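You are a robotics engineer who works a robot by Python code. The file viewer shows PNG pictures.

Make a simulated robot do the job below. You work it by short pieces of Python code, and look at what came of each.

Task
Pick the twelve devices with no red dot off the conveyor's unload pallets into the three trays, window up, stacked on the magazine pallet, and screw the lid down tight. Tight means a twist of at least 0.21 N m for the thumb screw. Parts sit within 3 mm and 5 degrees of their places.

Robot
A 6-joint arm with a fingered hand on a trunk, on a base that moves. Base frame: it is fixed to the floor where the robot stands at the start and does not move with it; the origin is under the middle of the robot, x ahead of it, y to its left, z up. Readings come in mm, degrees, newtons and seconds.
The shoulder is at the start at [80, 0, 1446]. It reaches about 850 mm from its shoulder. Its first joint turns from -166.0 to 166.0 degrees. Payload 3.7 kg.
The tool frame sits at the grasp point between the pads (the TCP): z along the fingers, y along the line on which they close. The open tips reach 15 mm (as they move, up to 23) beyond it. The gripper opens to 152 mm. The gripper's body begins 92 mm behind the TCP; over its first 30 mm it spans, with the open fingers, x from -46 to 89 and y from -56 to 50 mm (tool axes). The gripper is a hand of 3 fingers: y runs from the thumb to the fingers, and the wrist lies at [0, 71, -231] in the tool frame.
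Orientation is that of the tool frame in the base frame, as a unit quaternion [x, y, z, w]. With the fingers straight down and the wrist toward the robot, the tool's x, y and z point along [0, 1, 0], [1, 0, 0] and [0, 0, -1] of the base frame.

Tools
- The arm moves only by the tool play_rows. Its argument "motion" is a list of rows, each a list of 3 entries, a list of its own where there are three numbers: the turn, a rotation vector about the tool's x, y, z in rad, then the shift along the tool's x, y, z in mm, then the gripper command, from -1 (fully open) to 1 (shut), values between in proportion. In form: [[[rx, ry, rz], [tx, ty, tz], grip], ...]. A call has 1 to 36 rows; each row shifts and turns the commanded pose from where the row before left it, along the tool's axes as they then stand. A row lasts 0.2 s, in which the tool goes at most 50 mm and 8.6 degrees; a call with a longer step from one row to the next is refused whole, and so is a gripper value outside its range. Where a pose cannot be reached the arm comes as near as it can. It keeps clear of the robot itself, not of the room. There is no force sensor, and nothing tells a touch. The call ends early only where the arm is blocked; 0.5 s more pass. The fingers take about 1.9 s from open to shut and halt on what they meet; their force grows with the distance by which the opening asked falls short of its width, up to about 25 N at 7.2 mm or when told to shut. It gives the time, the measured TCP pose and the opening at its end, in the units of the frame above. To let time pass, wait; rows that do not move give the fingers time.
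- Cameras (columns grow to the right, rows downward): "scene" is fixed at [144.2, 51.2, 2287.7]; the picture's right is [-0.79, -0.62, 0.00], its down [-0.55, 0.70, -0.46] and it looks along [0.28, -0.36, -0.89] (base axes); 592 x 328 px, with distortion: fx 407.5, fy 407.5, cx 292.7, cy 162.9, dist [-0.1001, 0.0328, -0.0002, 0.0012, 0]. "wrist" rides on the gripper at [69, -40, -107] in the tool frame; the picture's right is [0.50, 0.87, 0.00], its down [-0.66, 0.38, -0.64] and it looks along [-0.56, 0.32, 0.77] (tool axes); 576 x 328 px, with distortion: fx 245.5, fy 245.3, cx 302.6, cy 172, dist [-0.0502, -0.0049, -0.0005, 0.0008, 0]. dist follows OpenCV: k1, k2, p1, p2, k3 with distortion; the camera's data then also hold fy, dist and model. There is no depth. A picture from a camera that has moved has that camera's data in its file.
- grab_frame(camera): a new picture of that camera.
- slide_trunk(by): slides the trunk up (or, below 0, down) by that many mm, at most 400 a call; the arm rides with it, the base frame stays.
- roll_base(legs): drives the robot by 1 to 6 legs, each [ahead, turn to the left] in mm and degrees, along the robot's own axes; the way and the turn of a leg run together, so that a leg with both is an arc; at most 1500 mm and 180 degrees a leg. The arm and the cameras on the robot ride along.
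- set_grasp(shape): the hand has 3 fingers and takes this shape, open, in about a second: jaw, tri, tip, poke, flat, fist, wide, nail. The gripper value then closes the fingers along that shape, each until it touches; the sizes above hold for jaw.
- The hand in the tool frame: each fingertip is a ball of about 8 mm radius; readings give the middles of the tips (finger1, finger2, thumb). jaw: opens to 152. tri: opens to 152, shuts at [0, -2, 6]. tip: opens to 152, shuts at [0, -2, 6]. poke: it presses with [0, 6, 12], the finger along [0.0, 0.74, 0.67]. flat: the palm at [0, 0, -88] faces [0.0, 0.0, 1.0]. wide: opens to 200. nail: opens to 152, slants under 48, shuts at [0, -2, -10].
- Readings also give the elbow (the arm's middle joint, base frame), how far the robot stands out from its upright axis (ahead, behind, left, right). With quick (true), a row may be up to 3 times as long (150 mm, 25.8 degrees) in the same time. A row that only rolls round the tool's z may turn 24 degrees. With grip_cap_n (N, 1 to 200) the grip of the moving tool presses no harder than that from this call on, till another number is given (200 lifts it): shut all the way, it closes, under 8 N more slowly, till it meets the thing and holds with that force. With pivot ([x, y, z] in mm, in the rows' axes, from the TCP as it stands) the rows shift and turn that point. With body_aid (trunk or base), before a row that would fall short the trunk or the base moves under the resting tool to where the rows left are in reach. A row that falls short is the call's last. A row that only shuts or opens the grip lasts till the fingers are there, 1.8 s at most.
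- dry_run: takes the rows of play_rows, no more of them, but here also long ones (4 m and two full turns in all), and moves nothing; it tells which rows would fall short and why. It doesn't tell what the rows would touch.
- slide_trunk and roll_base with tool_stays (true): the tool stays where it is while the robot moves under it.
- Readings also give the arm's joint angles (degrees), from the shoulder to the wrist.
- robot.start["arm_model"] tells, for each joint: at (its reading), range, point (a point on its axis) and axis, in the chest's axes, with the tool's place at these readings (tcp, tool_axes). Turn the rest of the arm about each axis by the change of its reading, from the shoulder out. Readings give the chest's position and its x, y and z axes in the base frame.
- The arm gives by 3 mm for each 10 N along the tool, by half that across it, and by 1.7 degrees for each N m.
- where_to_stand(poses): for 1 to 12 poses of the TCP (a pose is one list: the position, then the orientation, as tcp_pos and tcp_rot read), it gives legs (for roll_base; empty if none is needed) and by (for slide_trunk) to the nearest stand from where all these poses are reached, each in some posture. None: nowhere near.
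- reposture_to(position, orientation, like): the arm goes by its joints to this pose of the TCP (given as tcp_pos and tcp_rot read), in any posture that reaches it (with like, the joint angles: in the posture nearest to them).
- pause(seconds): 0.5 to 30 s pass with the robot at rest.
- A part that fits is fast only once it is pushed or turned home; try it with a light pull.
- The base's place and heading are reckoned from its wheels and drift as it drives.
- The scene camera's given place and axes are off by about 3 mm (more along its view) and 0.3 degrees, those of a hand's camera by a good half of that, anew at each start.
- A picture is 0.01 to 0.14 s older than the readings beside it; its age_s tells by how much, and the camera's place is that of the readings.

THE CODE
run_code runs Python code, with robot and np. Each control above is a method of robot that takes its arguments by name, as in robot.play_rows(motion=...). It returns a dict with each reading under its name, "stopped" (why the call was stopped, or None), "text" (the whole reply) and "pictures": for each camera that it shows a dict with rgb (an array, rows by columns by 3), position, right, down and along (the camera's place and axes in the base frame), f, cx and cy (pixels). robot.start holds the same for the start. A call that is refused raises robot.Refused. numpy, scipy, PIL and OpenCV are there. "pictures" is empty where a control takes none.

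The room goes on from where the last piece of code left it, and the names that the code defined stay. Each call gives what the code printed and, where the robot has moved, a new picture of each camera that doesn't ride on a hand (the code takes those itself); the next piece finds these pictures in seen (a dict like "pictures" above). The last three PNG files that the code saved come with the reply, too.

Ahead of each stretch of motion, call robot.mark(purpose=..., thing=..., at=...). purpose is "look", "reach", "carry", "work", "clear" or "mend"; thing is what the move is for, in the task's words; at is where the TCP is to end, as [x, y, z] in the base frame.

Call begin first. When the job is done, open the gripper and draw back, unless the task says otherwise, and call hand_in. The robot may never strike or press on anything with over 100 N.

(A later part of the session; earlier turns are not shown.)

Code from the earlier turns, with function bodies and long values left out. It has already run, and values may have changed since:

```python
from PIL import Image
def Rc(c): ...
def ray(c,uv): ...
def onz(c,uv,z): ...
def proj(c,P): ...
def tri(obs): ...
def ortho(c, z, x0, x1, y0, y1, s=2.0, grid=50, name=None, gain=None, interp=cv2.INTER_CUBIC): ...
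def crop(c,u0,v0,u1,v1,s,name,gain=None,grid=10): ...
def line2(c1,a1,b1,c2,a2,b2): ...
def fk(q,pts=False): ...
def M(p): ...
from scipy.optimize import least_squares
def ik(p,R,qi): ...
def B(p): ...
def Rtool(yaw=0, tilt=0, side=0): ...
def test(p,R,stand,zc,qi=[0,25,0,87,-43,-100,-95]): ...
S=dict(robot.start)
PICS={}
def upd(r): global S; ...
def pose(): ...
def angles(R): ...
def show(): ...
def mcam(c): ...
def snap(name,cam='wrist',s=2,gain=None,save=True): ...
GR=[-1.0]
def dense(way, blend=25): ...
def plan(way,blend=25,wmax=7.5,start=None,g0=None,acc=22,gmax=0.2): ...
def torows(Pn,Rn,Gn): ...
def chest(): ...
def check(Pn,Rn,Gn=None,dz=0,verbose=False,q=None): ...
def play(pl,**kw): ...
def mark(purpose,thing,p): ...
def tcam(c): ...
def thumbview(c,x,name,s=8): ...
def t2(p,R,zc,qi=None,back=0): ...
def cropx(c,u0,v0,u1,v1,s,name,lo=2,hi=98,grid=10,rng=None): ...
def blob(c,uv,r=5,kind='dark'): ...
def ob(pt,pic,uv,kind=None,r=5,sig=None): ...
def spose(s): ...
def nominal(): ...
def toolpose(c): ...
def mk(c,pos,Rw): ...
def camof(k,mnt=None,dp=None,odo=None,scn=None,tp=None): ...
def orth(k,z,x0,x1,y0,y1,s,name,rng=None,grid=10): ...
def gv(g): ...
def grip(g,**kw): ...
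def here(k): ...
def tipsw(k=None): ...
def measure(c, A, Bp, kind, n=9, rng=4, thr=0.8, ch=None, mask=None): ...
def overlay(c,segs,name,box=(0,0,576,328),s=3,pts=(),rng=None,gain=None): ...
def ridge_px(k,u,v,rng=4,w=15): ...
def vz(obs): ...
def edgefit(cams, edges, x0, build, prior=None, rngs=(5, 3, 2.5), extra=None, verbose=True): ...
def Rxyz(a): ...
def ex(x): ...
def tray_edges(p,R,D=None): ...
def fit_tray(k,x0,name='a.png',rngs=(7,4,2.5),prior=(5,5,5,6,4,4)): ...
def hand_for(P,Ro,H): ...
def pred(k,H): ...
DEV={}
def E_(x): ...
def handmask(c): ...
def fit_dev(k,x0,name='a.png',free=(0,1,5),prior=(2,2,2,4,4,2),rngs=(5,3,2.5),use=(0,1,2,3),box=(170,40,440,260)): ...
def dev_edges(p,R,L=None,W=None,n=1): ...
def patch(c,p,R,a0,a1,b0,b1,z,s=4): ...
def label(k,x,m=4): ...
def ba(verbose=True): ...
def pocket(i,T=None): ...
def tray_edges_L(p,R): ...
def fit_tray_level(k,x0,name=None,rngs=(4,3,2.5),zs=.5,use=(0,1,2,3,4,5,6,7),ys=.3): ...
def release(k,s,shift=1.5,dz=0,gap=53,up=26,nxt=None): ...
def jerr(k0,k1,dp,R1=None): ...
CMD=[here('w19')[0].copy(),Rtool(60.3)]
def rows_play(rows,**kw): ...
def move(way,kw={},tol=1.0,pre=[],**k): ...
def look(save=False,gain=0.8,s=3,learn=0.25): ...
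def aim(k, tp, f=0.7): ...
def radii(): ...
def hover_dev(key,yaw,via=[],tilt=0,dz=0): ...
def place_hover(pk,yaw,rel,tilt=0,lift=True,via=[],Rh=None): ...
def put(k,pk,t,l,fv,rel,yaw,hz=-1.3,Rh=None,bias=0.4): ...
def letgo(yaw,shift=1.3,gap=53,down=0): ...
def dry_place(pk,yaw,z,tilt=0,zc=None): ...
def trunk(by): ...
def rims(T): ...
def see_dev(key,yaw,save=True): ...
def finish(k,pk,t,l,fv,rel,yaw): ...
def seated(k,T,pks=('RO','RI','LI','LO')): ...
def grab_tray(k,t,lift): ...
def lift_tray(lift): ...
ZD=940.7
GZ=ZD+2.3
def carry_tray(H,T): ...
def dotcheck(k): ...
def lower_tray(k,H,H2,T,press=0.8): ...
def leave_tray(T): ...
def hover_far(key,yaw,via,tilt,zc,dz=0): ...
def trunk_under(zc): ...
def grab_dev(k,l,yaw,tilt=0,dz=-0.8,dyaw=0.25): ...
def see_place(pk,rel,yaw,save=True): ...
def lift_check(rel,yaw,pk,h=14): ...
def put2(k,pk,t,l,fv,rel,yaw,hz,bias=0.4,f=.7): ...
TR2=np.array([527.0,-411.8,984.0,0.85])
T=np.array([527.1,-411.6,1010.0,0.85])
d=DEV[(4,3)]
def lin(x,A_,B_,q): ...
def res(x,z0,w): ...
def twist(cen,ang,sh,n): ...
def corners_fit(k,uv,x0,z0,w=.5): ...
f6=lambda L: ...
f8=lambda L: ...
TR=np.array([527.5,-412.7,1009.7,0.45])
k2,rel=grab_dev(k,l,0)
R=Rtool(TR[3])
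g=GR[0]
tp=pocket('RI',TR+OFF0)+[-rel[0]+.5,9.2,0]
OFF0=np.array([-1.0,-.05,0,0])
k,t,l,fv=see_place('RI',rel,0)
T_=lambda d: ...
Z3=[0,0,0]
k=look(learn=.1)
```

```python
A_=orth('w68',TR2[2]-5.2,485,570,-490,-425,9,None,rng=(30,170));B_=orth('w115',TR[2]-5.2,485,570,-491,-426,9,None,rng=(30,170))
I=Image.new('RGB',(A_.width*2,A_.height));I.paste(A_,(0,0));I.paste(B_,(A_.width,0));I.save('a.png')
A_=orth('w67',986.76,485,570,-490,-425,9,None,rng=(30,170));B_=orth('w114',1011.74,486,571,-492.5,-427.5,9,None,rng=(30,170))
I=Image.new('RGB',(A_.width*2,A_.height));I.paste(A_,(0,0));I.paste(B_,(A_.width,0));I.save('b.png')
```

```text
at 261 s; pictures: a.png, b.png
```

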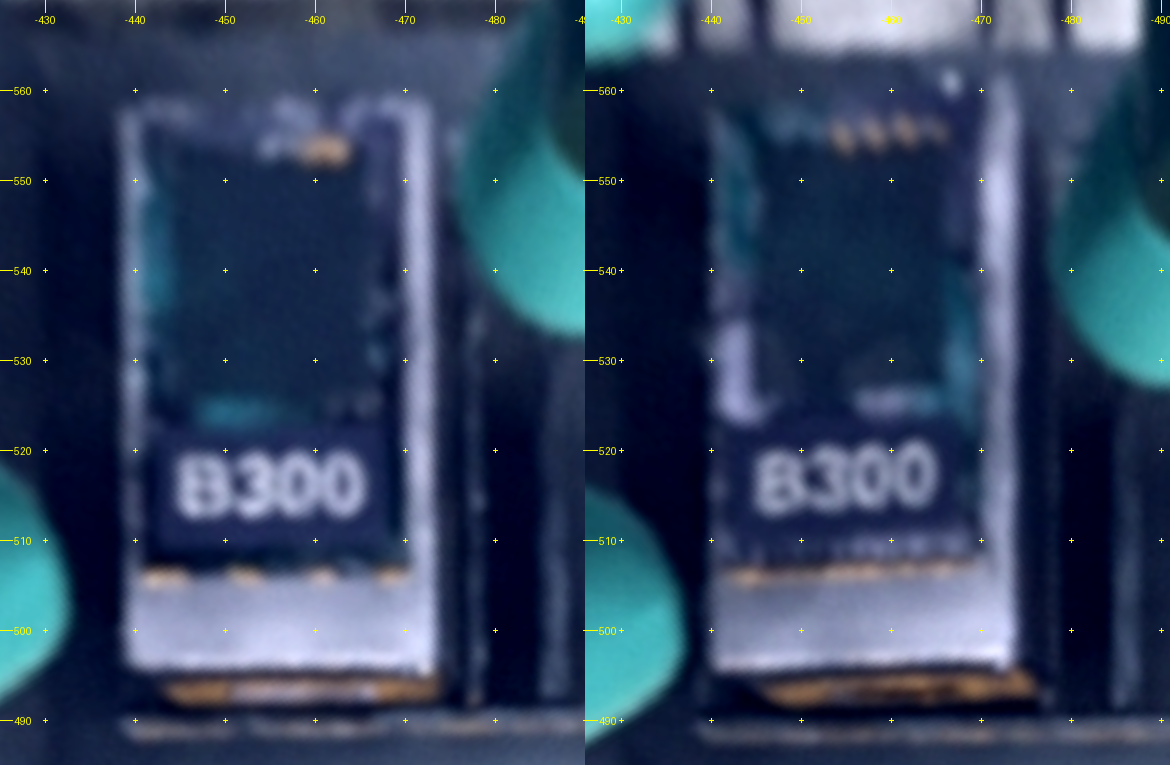

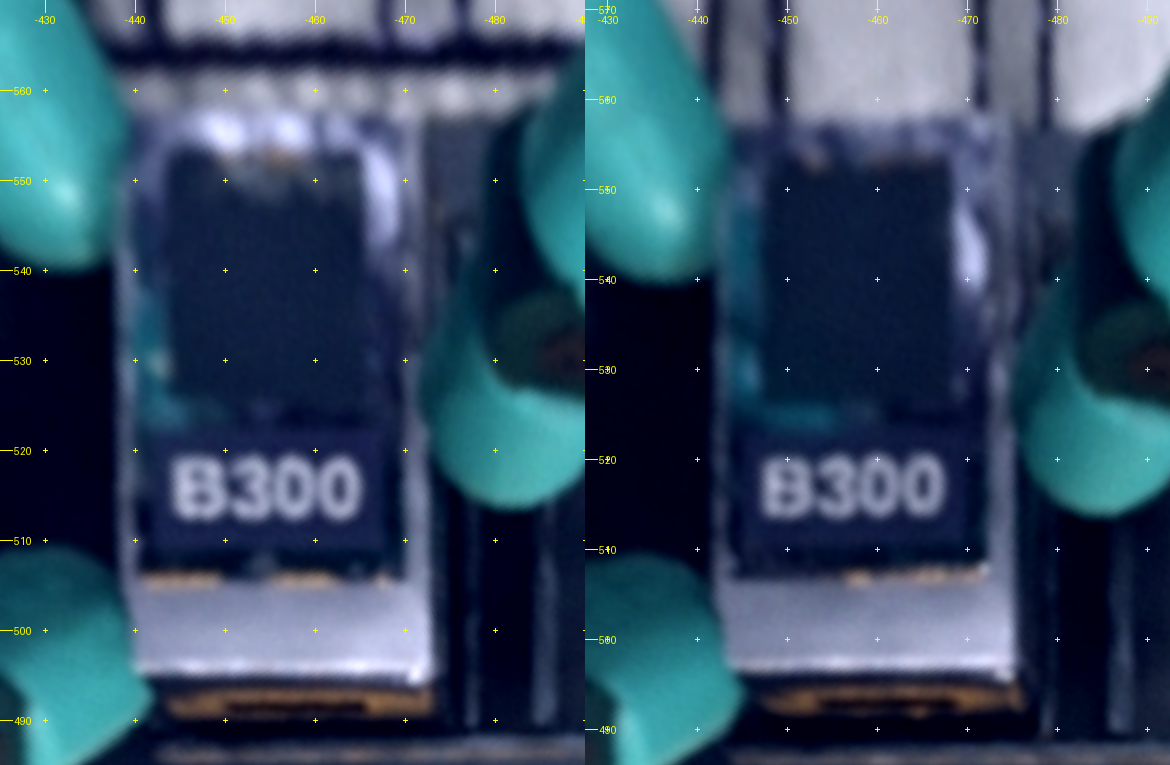

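```python
R=Rtool(.45,0,14)
mark('mend','device on its pocket rim',(527,-447.3,1020.5))
move([((527,-454.5,1030),Rtool(.45,0,9),gv(55),8,5),((527,-454.3,1020.3),R,gv(55),6)],wmax=5)
k=look(learn=.4);T=tipsw(k);print(T.round(1))
d=np.array([0,-480.4-T[2,1],np.clip(1005.8-T[2,2],-1.5,1.5)]);print(d)
move([(CMD[0]+d,CMD[1],GR[0],3)])
k=look(learn=.1);print(tipsw(k).round(1));seated(k,TR+OFF0,('RI',))
orth(k,TR[2]-5.2,485,570,-491,-426,9,'b.png',rng=(30,170))
```

```text
rows 5 ik err 3.5 qmin [   4.    6.    0.  118.  -45. -115. -117.] qmax [  15.    7.    0.  119.  -28. -115. -115.] elbow zmin [ 293. -379. 1142.]
[ 529. -452. 1030.] [   4.    6.    0.  118.  -45. -115. -115.] 0.0 elb [ 294. -377. 1142.]
[ 529. -452. 1030.] [   5.    6.    0.  119.  -43. -115. -115.] 0.7 elb [ 293. -379. 1142.]
[ 528. -453. 1030.] [   8.    6.    0.  119.  -38. -115. -116.] 2.3 elb [ 293. -383. 1142.]
[ 527. -454. 1029.] [  12.    6.    0.  119.  -33. -115. -117.] 3.5 elb [ 294. -387. 1142.]
[ 527. -454. 1023.] [  14.    6.    0.  118.  -30. -115. -117.] 1.7 elb [ 295. -390. 1142.]
[ 527. -454. 1020.] [  15.    7.    0.  118.  -28. -115. -117.] 0.8 elb [ 295. -392. 1142.]
rows 5 ik err 3.5 qmin [   4.    6.    0.  118.  -45. -115. -117.] qmax [  15.    7.    0.  119.  -28. -115. -115.] elbow zmin [ 293. -379. 1142.]
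Traceback (most recent call last):
  File "code144", line 3, in <module>
    move([((527,-454.5,1030),Rtool(.45,0,9),gv(55),8,5),((527,-454.3,1020.3),R,gv(55),6)],wmax=5)
    ~~~~^^^^^^^^^^^^^^^^^^^^^^^^^^^^^^^^^^^^^^^^^^^^^^^^^^^^^^^^^^^^^^^^^^^^^^^^^^^^^^^^^^^^^^^^^
  File "code43", line 12, in move
    if e>tol: check(*pl,verbose=True);raise RuntimeError('out of reach')
                                      ^^^^^^^^^^^^^^^^^^^^^^^^^^^^^^^^^^
RuntimeError: out of reach
at 261 s; pictures: none, as the robot has not moved
```

```python
R=Rtool(8,1.5,14);off=R@np.array([0,-35.5,6]);tp=np.array([527,-487.3,1005.8])-off;print(tp)
move([(tp+[1.5,0,9],Rtool(7,1.5,9),gv(55),8,5),(tp,R,gv(55),6)],wmax=5,tol=1.5)
k=look(learn=.4);T=tipsw(k);print(T.round(1))
d=np.array([0,-480.4-T[2,1],np.clip(1005.8-T[2,2],-1.5,1.5)]);print(d)
move([(CMD[0]+d,CMD[1],GR[0],3)],tol=1.5)
k=look(learn=.1);print(tipsw(k).round(1));seated(k,TR+OFF0,('RI',))
orth(k,TR[2]-5.2,485,570,-491,-426,9,'b.png',rng=(30,170))
```

```text
[ 521.9  -454.61 1020.  ]
rows 6 ik err 0.0 qmin [   4.    4.    0.  118.  -45. -115. -122.] qmax [  16.    6.    0.  122.  -25. -110. -115.] elbow zmin [ 278. -389. 1139.]
w116 t 262.3 p [ 521.78 -454.57 1020.11] [ 8.08  1.64 14.2 ] lag [-0.13  0.04  0.11] [ 0.19 -0.15  0.04] gap 56.1 q [16.0, 3.6, 0.0, 121.5, -24.8, -110.3, -121.7]
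[[ 489.4 -440.  1016.7]
 [ 550.1 -432.1 1019.8]
 [ 527.1 -487.3 1005.8]]
[ 0.    6.88 -0.01]
rows 3 ik err 0.0 qmin [  14.    3.    0.  121.  -25. -111. -121.] qmax [  16.    4.    0.  122.  -25. -110. -120.] elbow zmin [ 276. -389. 1139.]
w117 t 263.2 p [ 522.26 -447.47 1020.04] [ 8.08  1.62 14.03] lag [0.41 0.24 0.01] [-0.05 -0.07  0.03] gap 56.0 q [14.6, 3.3, 0.0, 121.9, -25.3, -110.8, -120.5]
[[ 489.9 -433.  1016.6]
 [ 550.6 -425.  1019.7]
 [ 527.6 -480.2 1005.8]]
RI label off [1.88 3.48] 0.86
at 263 s; pictures: scene, a.png, b.png
```

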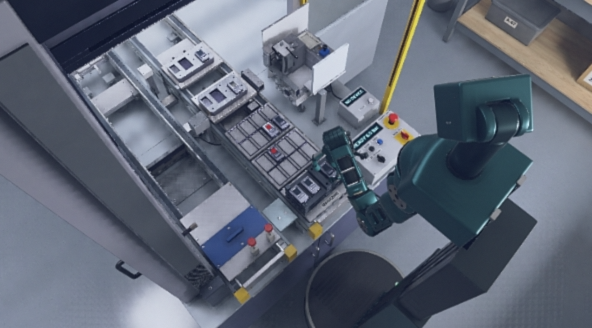

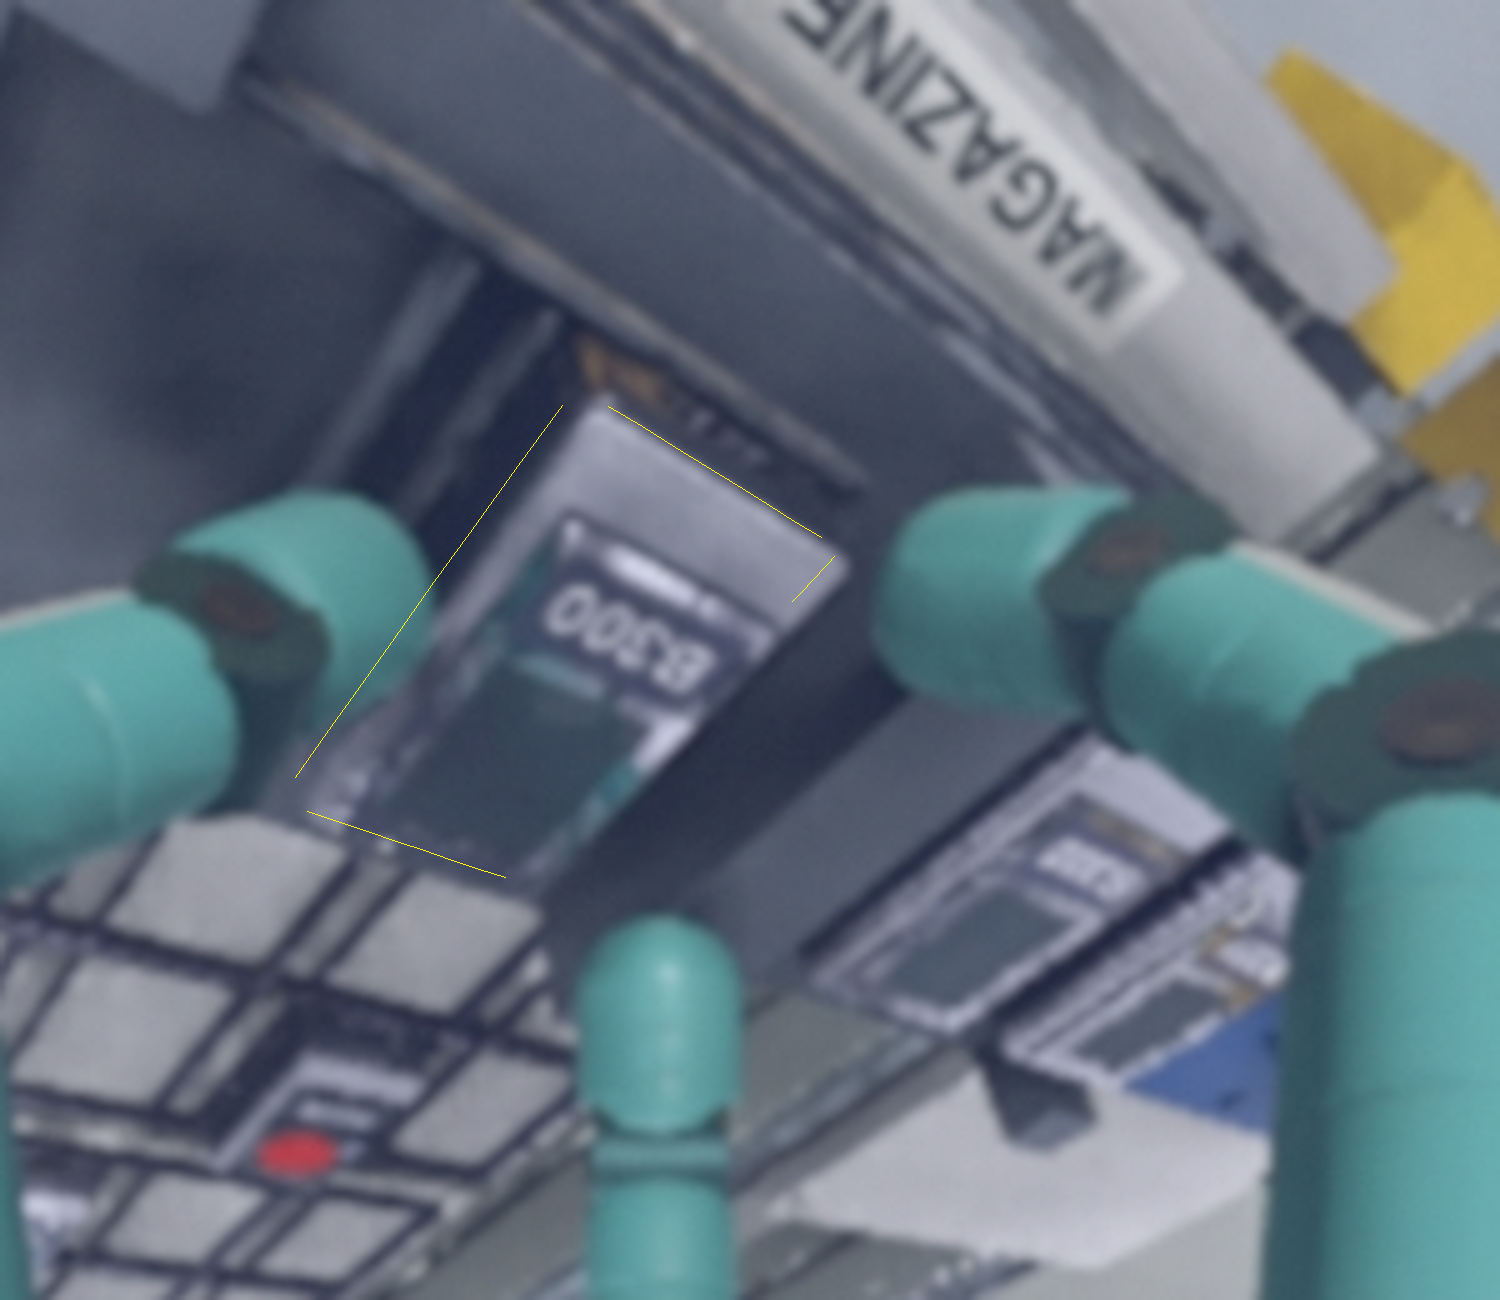

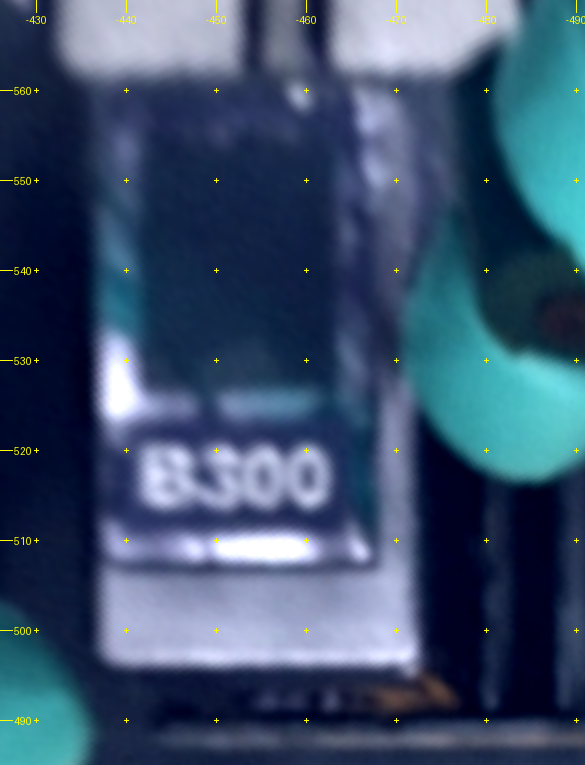

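```python
qi=[6,50,0,50,-40,-90,-95]
for zc in (1200,1225,1250):
    print(zc,[t2((826.9,-483.2,941.8),Rtool(0,tl),zc,qi) for tl in (0,.6)],t2((778,-483,1000),Rtool(0,2),zc,qi),t2((778,-483,1015),Rtool(0,2),zc,qi))
print(t2((778,-483,1000),Rtool(0,2),1477,qi),t2((778,-483,1015),Rtool(0,2),1477,qi))
```

```text
1200 ['[  6  79  20 -40 -95 -98] e0 elb [ 563 -397 1168]', '[   6   76   26  -40  -97 -100] e0 elb [ 562 -397 1153]'] [   6   66   63  -45 -115 -118] e4 elb [ 547 -398 1092] [   6   68   61  -46 -115 -119] e8 elb [ 551 -398 1105]
1225 ['[  6  79  13 -40 -90 -94] e0 elb [ 564 -397 1195]', '[  6  75  22 -40 -93 -97] e0 elb [ 561 -397 1173]'] [   6   63   65  -45 -114 -117] e0 elb [ 541 -398 1100] [   6   64   64  -45 -115 -118] e1 elb [ 545 -398 1109]
1250 ['[  6  77  13 -40 -88 -93] e2 elb [ 562 -397 1206]', '[  6  77  13 -40 -87 -92] e1 elb [ 562 -397 1206]'] [   6   60   64  -44 -112 -115] e0 elb [ 535 -397 1111] [   6   62   65  -44 -113 -116] e0 elb [ 539 -398 1119]
[  6  53  29 -40 -80 -86] e0 elb [ 516 -396 1300] [  6  51  36 -40 -84 -90] e0 elb [ 511 -396 1292]
at 263 s; pictures: none, as the robot has not moved
```

```python
p=CMD[0].copy();R=CMD[1].copy()
mark('reach','device, row 3 place 4',(827,-483,942))
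move([(p+[1,-3,2],R,GR[0],5,2),(p+[8,-4,11],Rtool(7,2,11),GR[0],12,6),((610,-462,1030),Rtool(4,3,3),gv(56),40,40),((785,-483,1000),Rtool(.25,2),gv(56),44)],acc=18,tol=2)
trunk_under(1225)
d=DEV[(3,4)];move([((d[0]+.4,d[1]+8.6,GZ+24),Rtool(.25,.7),gv(56),18)])
k,l,sc=see_dev((3,4),0)
```

```text
rows 10 ik err 0.4 qmin [   6.    3.    0.   13.  -42. -112. -121.] qmax [ 15.  60.   0. 122. -25. -74. -81.] elbow zmin [ 276. -389. 1139.]
chest z 1468.9 tcp moved [ 0.38  0.16 -0.4 ] off cmd [0.68 0.91 0.8 ] took 2.3000000000000114
rows 4 ik err 36.8 qmin [  6.  56.   0.  13. -43. -79. -86.] qmax [  7.  60.   0.  25. -41. -66. -78.] elbow zmin [ 525. -396. 1307.]
[ 785. -483. 1000.] [  6.  56.   0.  25. -41. -79. -86.] 0.0 elb [ 525. -396. 1307.]
[ 795. -483.  993.] [  6.  60.   0.  13. -42. -73. -81.] 6.5 elb [ 536. -397. 1331.]
[ 807. -483.  983.] [  6.  60.   0.  13. -42. -70. -80.] 17.7 elb [ 535. -397. 1327.]
[ 819. -483.  974.] [  7.  59.   0.  13. -42. -68. -78.] 29.0 elb [ 533. -398. 1324.]
[ 827. -483.  967.] [  7.  59.   0.  13. -43. -66. -78.] 36.8 elb [ 532. -398. 1321.]
rows 4 ik err 36.8 qmin [  6.  56.   0.  13. -43. -79. -86.] qmax [  7.  60.   0.  25. -41. -66. -78.] elbow zmin [ 525. -396. 1307.]
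Traceback (most recent call last):
  File "code147", line 5, in <module>
    d=DEV[(3,4)];move([((d[0]+.4,d[1]+8.6,GZ+24),Rtool(.25,.7),gv(56),18)])
                 ~~~~^^^^^^^^^^^^^^^^^^^^^^^^^^^^^^^^^^^^^^^^^^^^^^^^^^^^^^
  File "code43", line 12, in move
    if e>tol: check(*pl,verbose=True);raise RuntimeError('out of reach')
                                      ^^^^^^^^^^^^^^^^^^^^^^^^^^^^^^^^^^
RuntimeError: out of reach
at 268 s; pictures: scene
```

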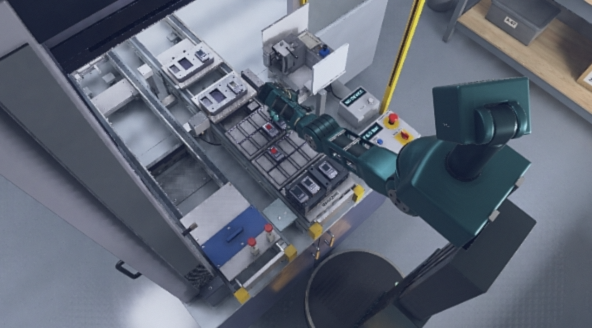

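```python
print(S['text']);show()
```

```text
time_s: 268.2
tcp_pos: [698.5, -601.5, 1000.8]
tcp_rot: [0.076, 0.997, 0.0, 0.016]
finger_gap: 56.7
shape: jaw
fingertips: [[30.9, 17.2, 5.6], [-30.9, 17.5, 6.6], [-0.2, -35.6, 6.0]]
joint angles: [6.4, 56.3, 0.0, 24.0, -40.6, -78.4, -85.7]
elbow: [454.6, -476.1, 1308.9]
out of reach, approached as far as the arm can: row 1
trunk travel left (down, up): [-830.0, 10.0]
robot x, y, heading: [80.9, -400.5, -6.4]
stands out: [706.0, 268.0, 304.0, 304.0]
chest position: [80.1, -399.3, 1468.9]
chest axes: [[0.9937, -0.1118, -0.0001], [0.1118, 0.9937, 0.0], [0.0001, -0.0001, 1.0]]
t 268.2 p [ 785.68 -482.09 1000.8 ] yaw/tilt/side [0.48 1.83 0.15] gap 56.7 q [6.4, 56.3, 0.0, 24.0, -40.6, -78.4, -85.7] chest [ 142.91 -381.36 1468.9 ] stop None
  tips [[30.9, 17.2, 5.6], [-30.9, 17.5, 6.6], [-0.2, -35.6, 6.0]]
at 268 s; pictures: none, as the robot has not moved
```

```python
move([((787,-483,1002),Rtool(.25,7.5),gv(56),10)])
trunk_under(1225);print(S['text'][-400:])
assert S['chest position'][2]<1235
d=DEV[(3,4)];move([((d[0]+.4,d[1]+8.6,GZ+24),Rtool(.25,.7),gv(56),18)])
k,l,sc=see_dev((3,4),0)
```

```text
rows 3 ik err 0.0 qmin [  6.  47.   0.  25. -41. -83. -89.] qmax [  7.  56.   0.  44. -40. -79. -86.] elbow zmin [ 495. -395. 1261.]
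chest z 1225.8 tcp moved [0.58 0.19 0.7 ] off cmd [ 0.77 -0.06  1.  ] took 4.0
, 17.2, 5.6], [-30.9, 17.5, 6.6], [-0.2, -35.6, 6.0]]
joint angles: [6.6, 60.6, 0.0, 70.1, -43.4, -112.6, -115.4]
elbow: [467.5, -480.2, 1086.9]
trunk travel left (down, up): [-586.0, 254.0]
robot x, y, heading: [80.9, -400.5, -6.4]
stands out: [704.0, 268.0, 304.0, 304.0]
chest position: [81.7, -398.8, 1225.8]
chest axes: [[0.9937, -0.1118, -0.0002], [0.1118, 0.9937, 0.0], [0.0001, -0.0001, 1.0]]
rows 4 ik err 0.0 qmin [   6.   60.    0.   29.  -43. -113. -115.] qmax [   7.   75.    0.   71.  -40.  -98. -101.] elbow zmin [ 537. -398. 1086.]
w118 t 274.3 p [ 828.14 -482.53  965.57] [0.41 0.65 0.16] lag [ 1.04  0.57 -1.43] [0.16 0.05 0.16] gap 56.7 q [6.3, 76.0, 0.0, 26.2, -40.0, -96.3, -100.4]
edges [(0, 0, 12, -0.0), (0, 1, 12, 0.0)]
w118 dev [ 825.96 -490.91  940.7     0.      0.     -0.54] +- [0.05 0.08 0.25] rel TCP [ -2.18  -8.38 -24.87]
label [ 827.04 -490.92  940.7 ] 0.94 shift [0.34 0.78] radii [35.4 35.5 35.6]
at 274 s; pictures: scene, pick.png
```

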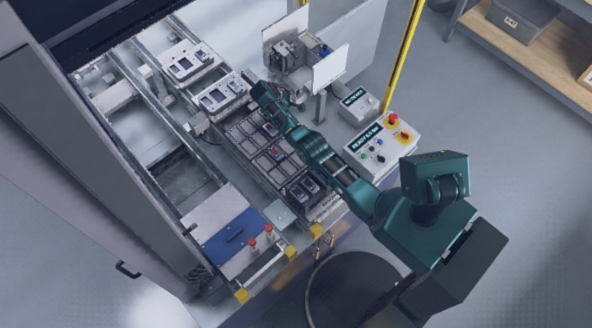

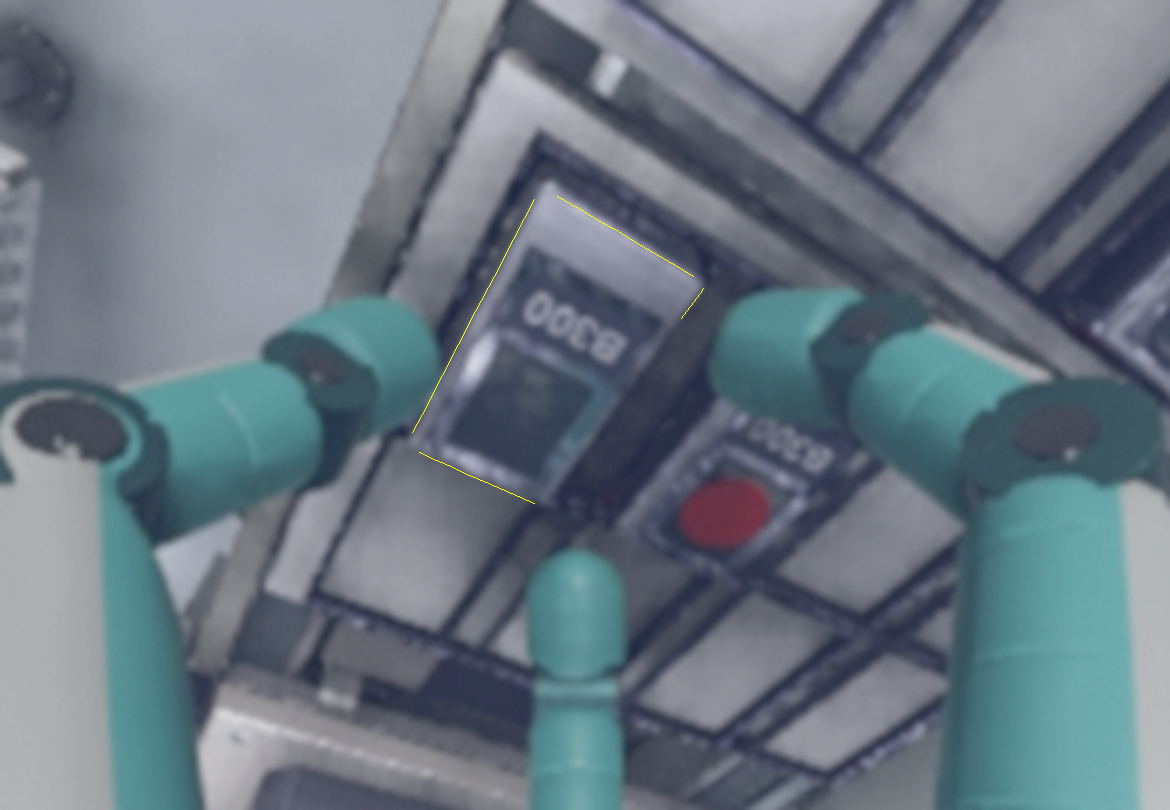

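```python
k2,rel=grab_dev(k,l,0,.6,-0.9)
k=lift_check(rel,0,'RO');print(tipsw(k).round(1))
```

```text
rows 4 ik err 0.0 qmin [   6.   73.    0.   28.  -40.  -97. -101.] qmax [  6.  75.   0.  29. -40. -95. -99.] elbow zmin [ 560. -396. 1159.]
w119 t 275.5 p [ 827.02 -482.69  942.47] [0.48 0.75 0.1 ] lag [ 1.07  0.02 -0.38] [ 0.09 -0.15  0.23] gap 56.7 q [6.2, 73.6, 0.0, 26.4, -39.9, -94.7, -98.9]
w120 t 276.4 p [ 826.22 -481.32  942.96] [0.41 0.7  0.17] lag [0.27 1.39 0.11] [ 0.17 -0.1   0.16] gap 50.2 q [6.2, 73.6, 0.0, 26.4, -39.9, -94.8, -98.9]
radii [33.1 31.4 34. ] tips [[797.4, -465.1, 937.0], [853.3, -465.2, 938.4], [826.4, -515.3, 936.4]]
label [ 826.97 -490.51  940.7 ] 0.9603604078292847 rel [ 0.75 -9.18 -2.26]
rows 2 ik err 0.0 qmin [   6.   73.    0.   28.  -40.  -97. -101.] qmax [  6.  74.   0.  29. -40. -95. -99.] elbow zmin [ 560. -396. 1159.]
w121 t 277.3 p [ 826.51 -482.05  956.82] [0.41 0.68 0.09] lag [ 0.51  0.45 -0.05] [ 0.06 -0.06  0.14] gap 46.8 q [6.2, 74.6, 0.0, 27.4, -40.0, -96.2, -100.2]
held [-1.47 -9.09 -2.26] 0.74 [27.6 26.8 32.4]
Traceback (most recent call last):
  File "code150", line 2, in <module>
    k=lift_check(rel,0,'RO');print(tipsw(k).round(1))
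  File "code94", line 6, in lift_check
    assert sc>.75 and abs(l[1]-p[1]-rel[1])<2.6 and abs(l[0]-p[0]-rel[0])<1.8 and S['finger_gap']>44.5,'hold changed'
           ^^^^^^^^^^^^^^^^^^^^^^^^^^^^^^^^^^^^^^^^^^^^^^^^^^^^^^^^^^^^^^^^^^^^^^^^^^^^^^^^^^^^^^^^^^^
AssertionError: hold changed
at 277 s; pictures: scene
```

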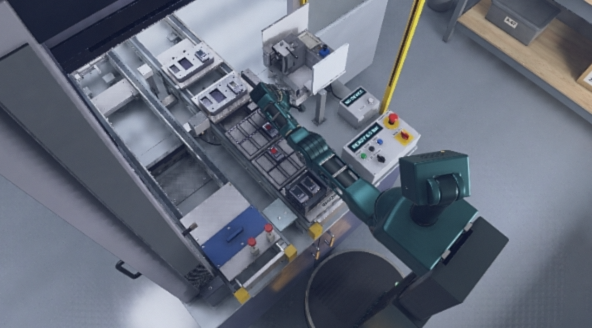

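```python
k='w121';print(tipsw(k).round(1))
cropx(PICS['w120'],220,60,380,210,7,'a.png');cropx(PICS[k],220,60,380,210,7,'b.png')
```

```text
[[ 802.5 -468.6  952.3]
 [ 849.  -467.5  953.2]
 [ 826.9 -514.4  950.5]]
at 277 s; pictures: a.png, b.png
```

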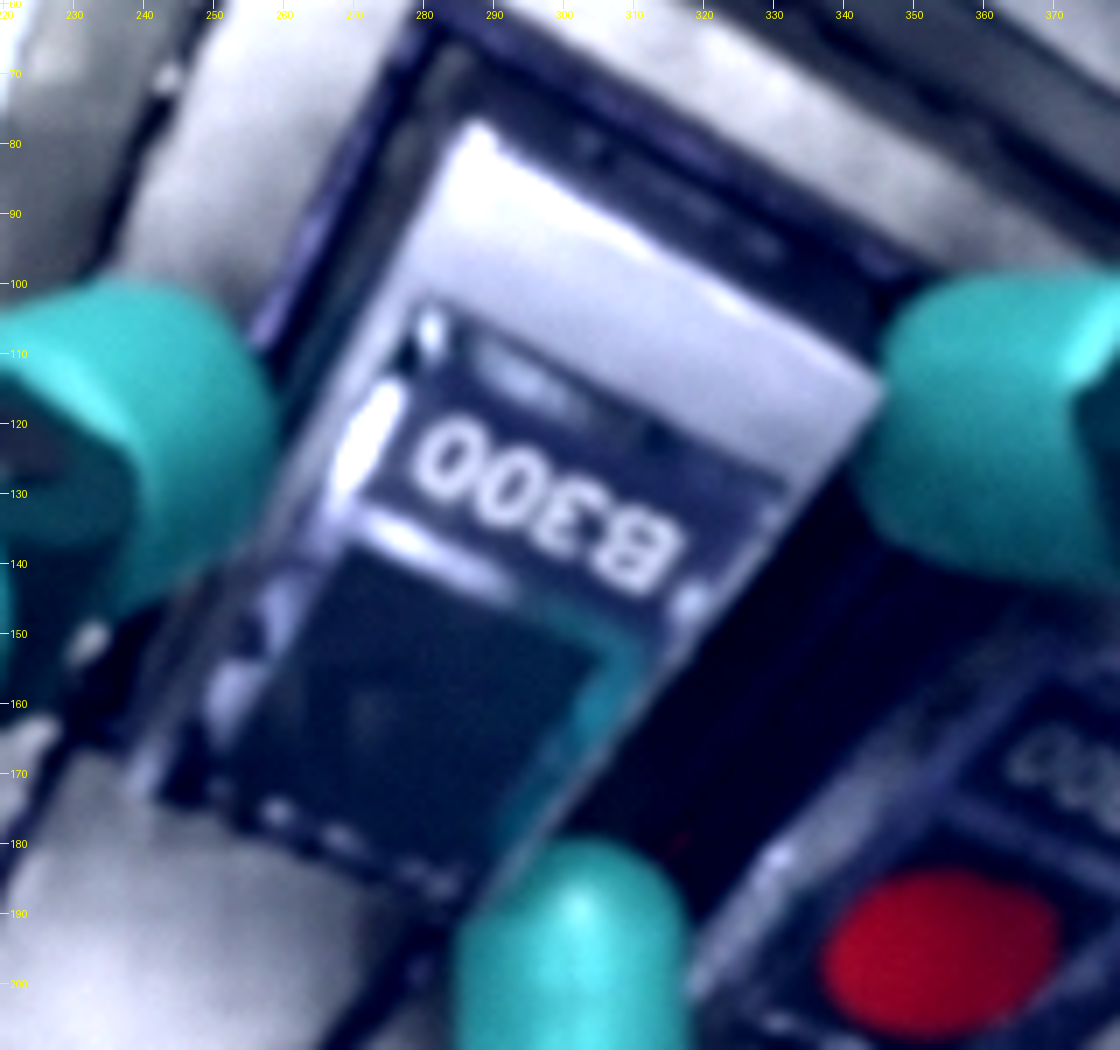

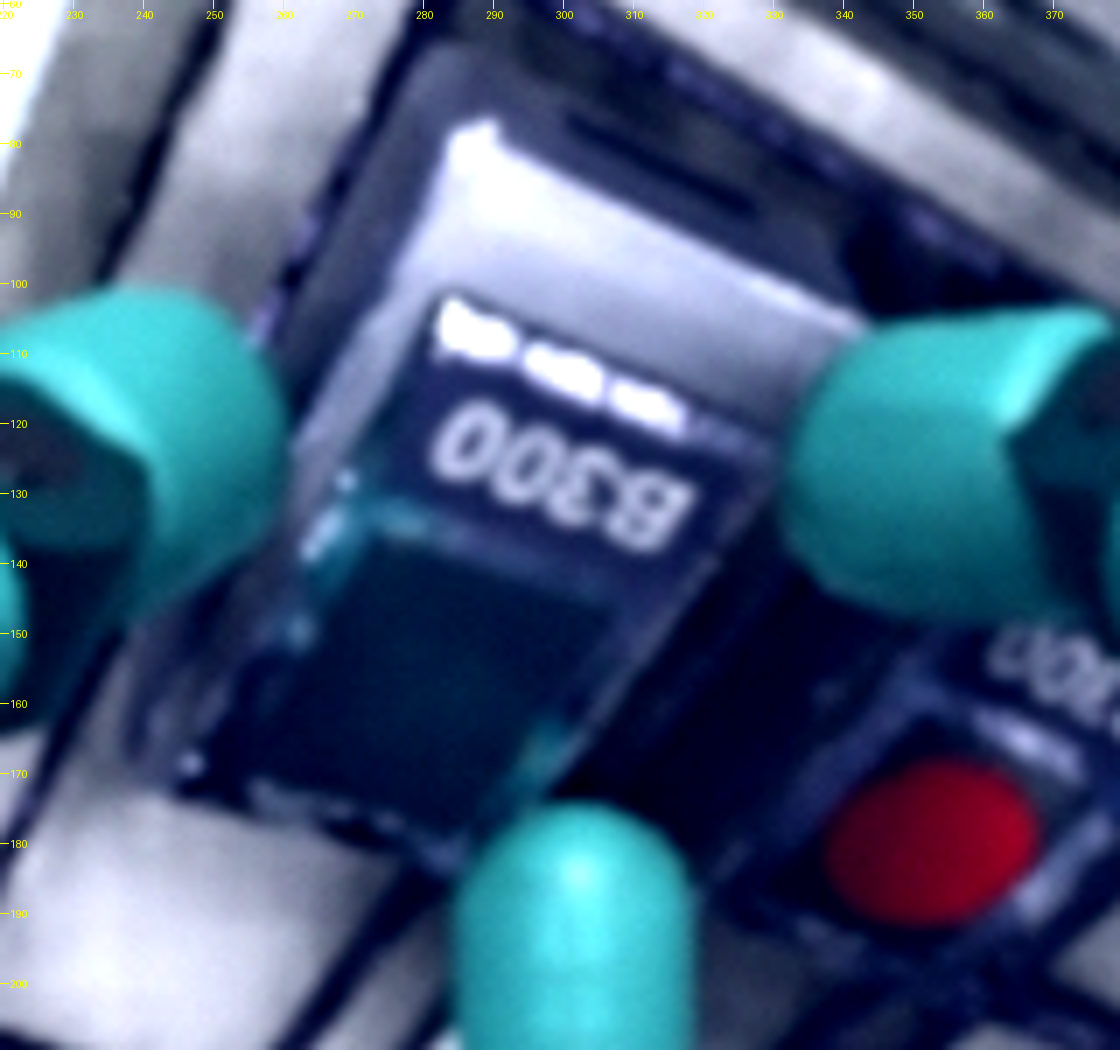

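```python
aA=[(287.5,77),(346,114.5),(310,137.5),(283,125),(304.5,153),(271,138.5),(286,191)]
aB=[(289,77),(345,107.5),(312,132),(286,122.5),(307,147),(274.5,135.5),(285,183.5)]
c0_=np.array([826.3,-490.6,940.7]);P0=np.array([onz(camof('w120'),q,z) for q,z in zip(aA,[940.7,940.7,942.2,942.2,942,942,940.7])])-c0_
p,R=here(k)
r=least_squares(lambda x:np.r_[(proj(camof(k),x[:3]+P0@Rxyz(x[3:]).T)-aB).ravel(),(x[1]-(p[1]-8.7))/1.5,(x[0]-p[0])/1.5],np.r_[p+[0,-9,-4],0,0,0]);xd=r.x;print(xd,xd[:3]-p,r.fun.round(1))
Hd=(R.T@(xd[:3]-p),R.T@Rxyz(xd[3:]));print('tips in device frame',((tipsw(k)-xd[:3])@Rxyz(xd[3:])).round(1))
print('bottom corners',(xd[:3]+np.array([[a_,b_,-15.8] for a_ in(-31,31) for b_ in(-17,17)])@Rxyz(xd[3:]).T).round(1).tolist())
ph,Rh=hand_for(c0_+[0,0,.5],Rxyz([0,0,0]),Hd);print(ph,angles(Rh),t2(ph,Rh,1225,list(S['joint angles'])))
```

```text
[ 826.41 -490.69  950.23  -10.86   -0.58   -0.4 ] [-0.1  -8.64 -6.59] [ 1.4 -0.5 -0.   0.3 -0.7 -0.  -0.3  0.  -1.3 -0.3 -0.9  0.7  1.8 -0.1  0.  -0.1]
tips in device frame [[-24.1  21.1   6.4]
 [ 22.5  22.4   7.1]
 [  0.7 -23.4  -4.2]]
bottom corners [[795.4, -510.1, 937.6], [795.7, -476.8, 931.2], [857.4, -510.6, 938.2], [857.7, -477.2, 931.8]]
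[ 826.41 -483.36  949.3 ] [ 0.81  0.1  10.96] [ 10  81  13 -29 -89 -99] e0 elb [ 564 -422 1205]
at 277 s; pictures: none, as the robot has not moved
```

```python
ph,Rh=hand_for(c0_+[0,.3,1.2],Rxyz([-3,-1.2,0]),Hd);print(ph,angles(Rh))
mark('mend','device rolled in the hand, back into its nest',ph)
tp=aim(k,ph,.5)
move([(tp+[0,0,7],Rh,GR[0],5,2),(tp,Rh,GR[0],3.5)],wmax=3.5,tol=2)
k=look(learn=.1);xp=pred(k,Hd);print(xp,label(k,xp),radii())
cropx(PICS[k],220,60,380,210,7,'b.png')
```

```text
[ 826.25 -482.65  949.61] [0.97 1.29 7.96]
rows 6 ik err 0.0 qmin [   6.   73.    0.   30.  -40.  -97. -103.] qmax [   9.   73.    0.   31.  -32.  -97. -101.] elbow zmin [ 559. -415. 1160.]
w122 t 278.8 p [ 826.7  -483.4   949.25] [0.89 1.12 7.7 ] lag [ 0.67 -0.56 -0.39] [-0.25  0.18 -0.06] gap 45.9 q [9.2, 74.6, 0.0, 27.2, -32.0, -95.2, -101.6]
[ 826.72 -491.09  941.57   -3.25   -1.02   -0.06] (array([ 827.63, -490.75,  941.56]), 0.9226465225219727) [27.6 26.4 32.4]
at 279 s; pictures: scene, b.png
```

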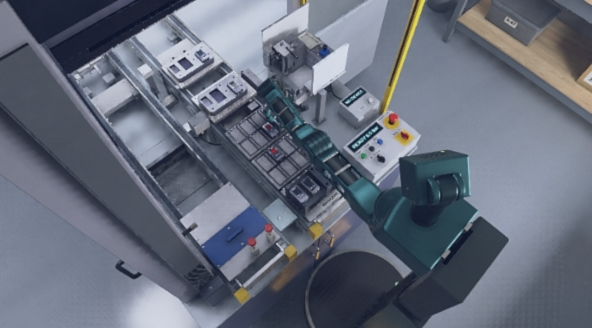

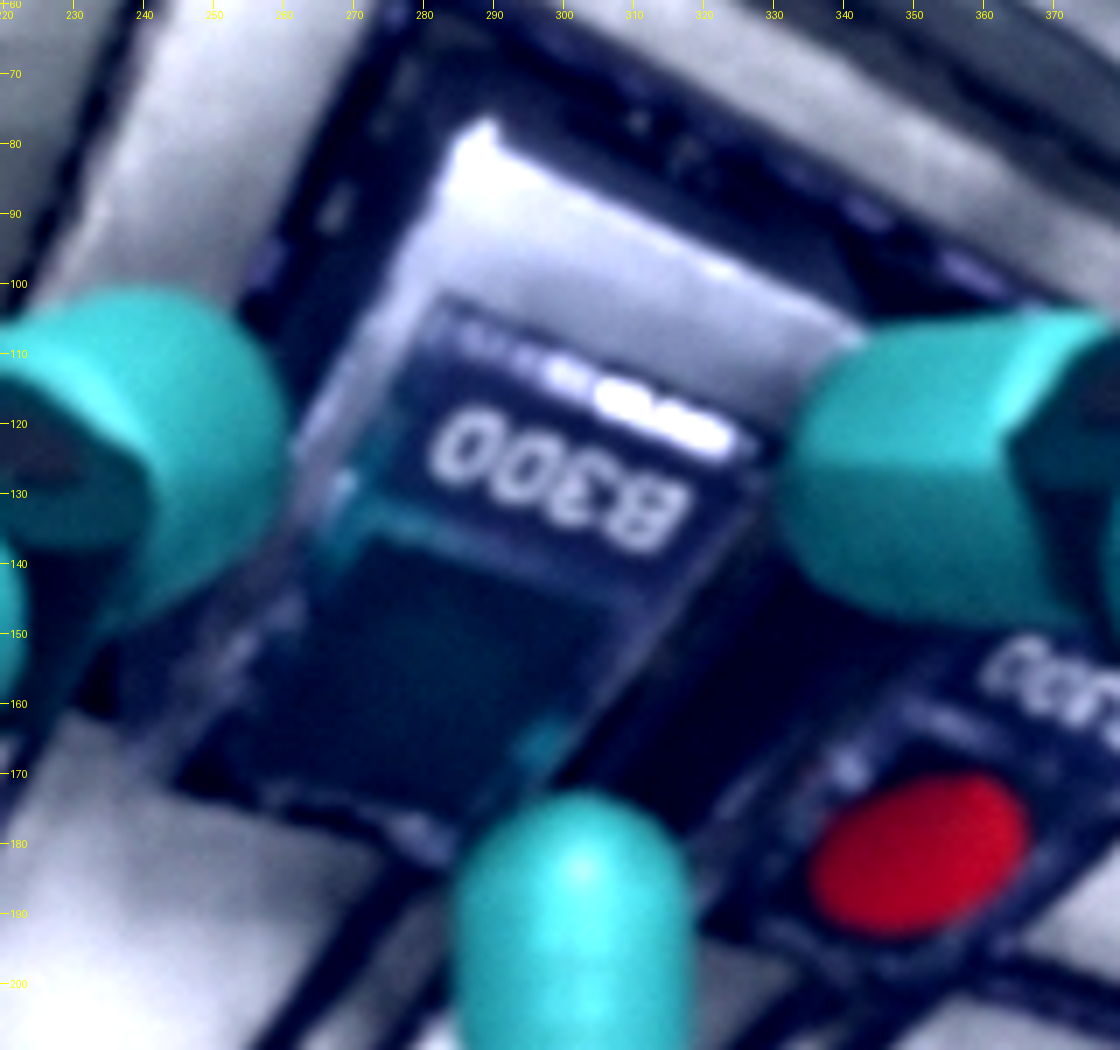

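```python
rows_play([[Z3,T_([0,0,-.6]),gv(56)],[Z3,Z3,gv(56)],[Z3,Z3,gv(56)]])
R=Rtool(.25,.5,-.8);want=np.array([826.3,-482.2,940.8])
mark('mend','device, row 3 place 4, deeper grip',want)
move([(want+[0,0,6],Rtool(.25,.6,2),GR[0],4,2),(want,R,GR[0],3.5)],wmax=3.5,tol=2)
k=look(learn=0);print(tipsw(k).round(1),label(k,np.r_[826.7,-490.6,ZD,0,0,0]))
cropx(PICS[k],220,60,380,210,7,'b.png')
```

```text
rows 5 ik err 0.0 qmin [   6.   73.    0.   27.  -41.  -96. -103.] qmax [  9.  74.   0.  30. -32. -95. -99.] elbow zmin [ 560. -394. 1160.]
w123 t 281.7 p [ 825.9  -481.76  942.59] [ 0.35  0.71 -0.91] lag [-0.4   0.44  1.79] [-0.11 -0.21  0.1 ] gap 56.0 q [5.8, 73.5, 0.0, 26.3, -40.8, -94.8, -98.5]
[[ 794.9 -464.4  936.1]
 [ 856.8 -464.   936.8]
 [ 825.6 -519.4  937. ]] (array([ 827.11, -490.94,  940.7 ]), 0.9583811163902283)
at 282 s; pictures: scene, b.png
```

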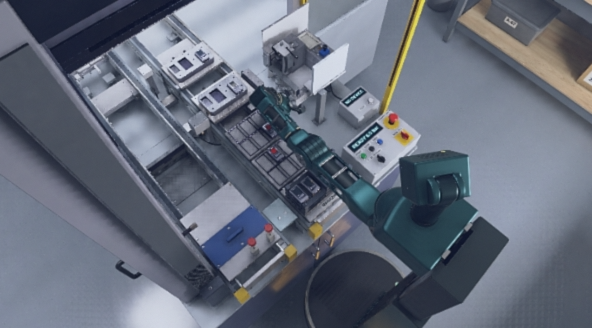

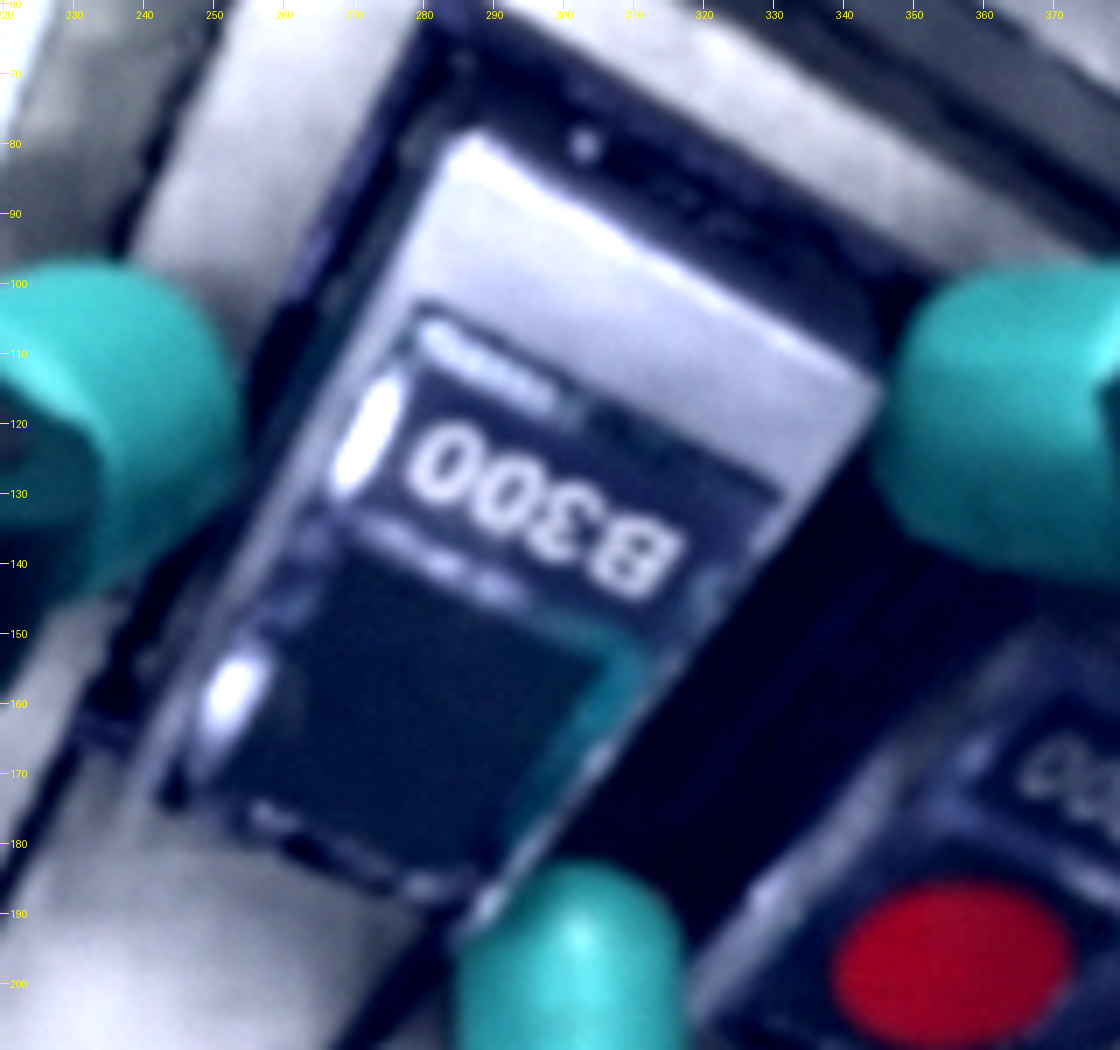

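```python
rows_play([[Z3,T_([0,0,-2.2]),GR[0]],[Z3,Z3,GR[0]]]);print(pose()[0],S['joint angles'])
rows_play([[Z3,Z3,gv(42)]],grip_cap_n=6)
k2=look(learn=0.15);p=here(k2)[0];print(radii(),tipsw(k2).round(1));l2,sc=label(k2,np.r_[826.7,-490.6,ZD,0,0,0]);rel=l2-p;print(l2,sc,rel)
cropx(PICS[k2],220,60,380,210,7,'b.png')
```

```text
[ 826.06 -481.83  942.2 ] [5.9, 74.0, 0.0, 25.2, -40.7, -94.3, -98.0]
w124 t 283.5 p [ 825.56 -480.68  941.34] [ 0.48  0.56 -0.51] lag [-0.74  1.52  2.74] [ 0.29 -0.06  0.23] gap 50.9 q [5.8, 74.3, 0.0, 24.3, -40.5, -94.0, -97.9]
[32.3 30.7 34.2] [[ 797.5 -464.9  935.2]
 [ 851.8 -464.7  934.9]
 [ 825.7 -514.9  935.9]]
[ 827.29 -490.26  940.7 ] 0.9577502608299255 [ 1.73 -9.58 -0.64]
at 284 s; pictures: scene, b.png
```

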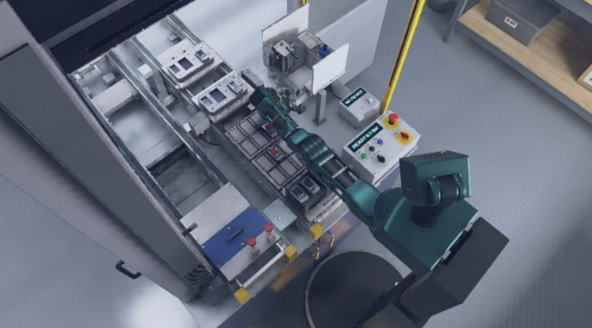

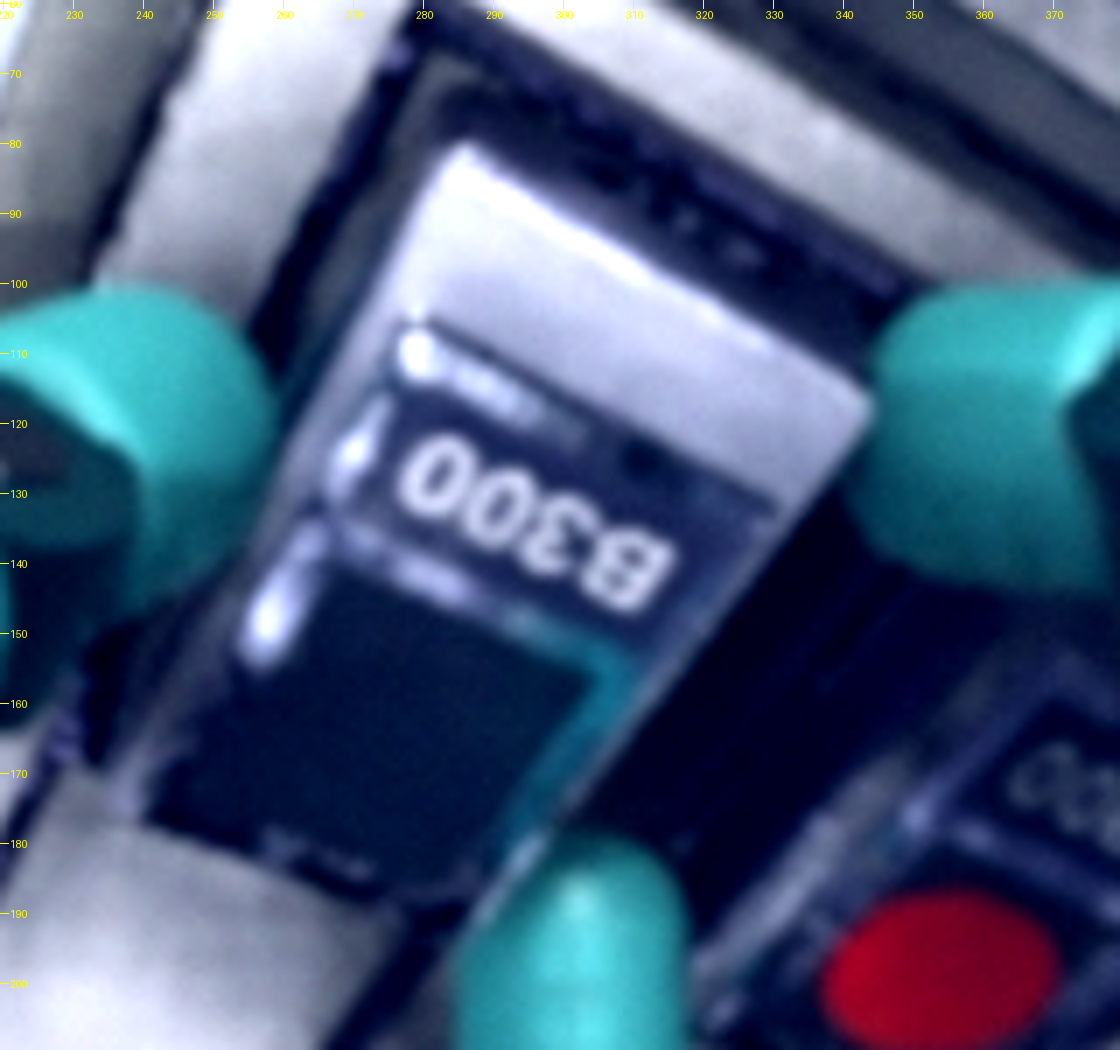

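```python
mark('carry','device to its pocket in the tray',pocket('RO')+[0,9,0])
R=CMD[1].copy();p=CMD[0].copy()
move([(p+[0,0,5],R,GR[0],2.5,0),(p+[-.5,0,18],R,GR[0],7)],tol=2)
k=look(learn=.15);p=here(k)[0];l,sc=label(k,np.r_[p+[rel[0],-9.5,rel[2]],0,0,0]);print('held',l-p,round(sc,2),radii(),tipsw(k).round(1))
cropx(PICS[k],220,60,380,210,7,'b.png')
```

```text
rows 4 ik err 0.0 qmin [   6.   75.    0.   23.  -41.  -96. -100.] qmax [  6.  75.   0.  27. -41. -93. -97.] elbow zmin [ 560. -395. 1169.]
w125 t 284.8 p [ 826.16 -481.63  956.13] [ 0.32  0.71 -0.8 ] lag [ 0.47  0.34 -0.88] [-0.04 -0.2   0.04] gap 47.9 q [5.8, 73.9, 0.0, 28.5, -41.0, -96.7, -100.3]
held [  1.01 -10.16  -0.64] 0.96 [28.5 29.2 34.2] [[ 801.5 -467.4  950.7]
 [ 851.8 -467.7  951.8]
 [ 826.2 -515.9  950.9]]
at 285 s; pictures: scene, b.png
```

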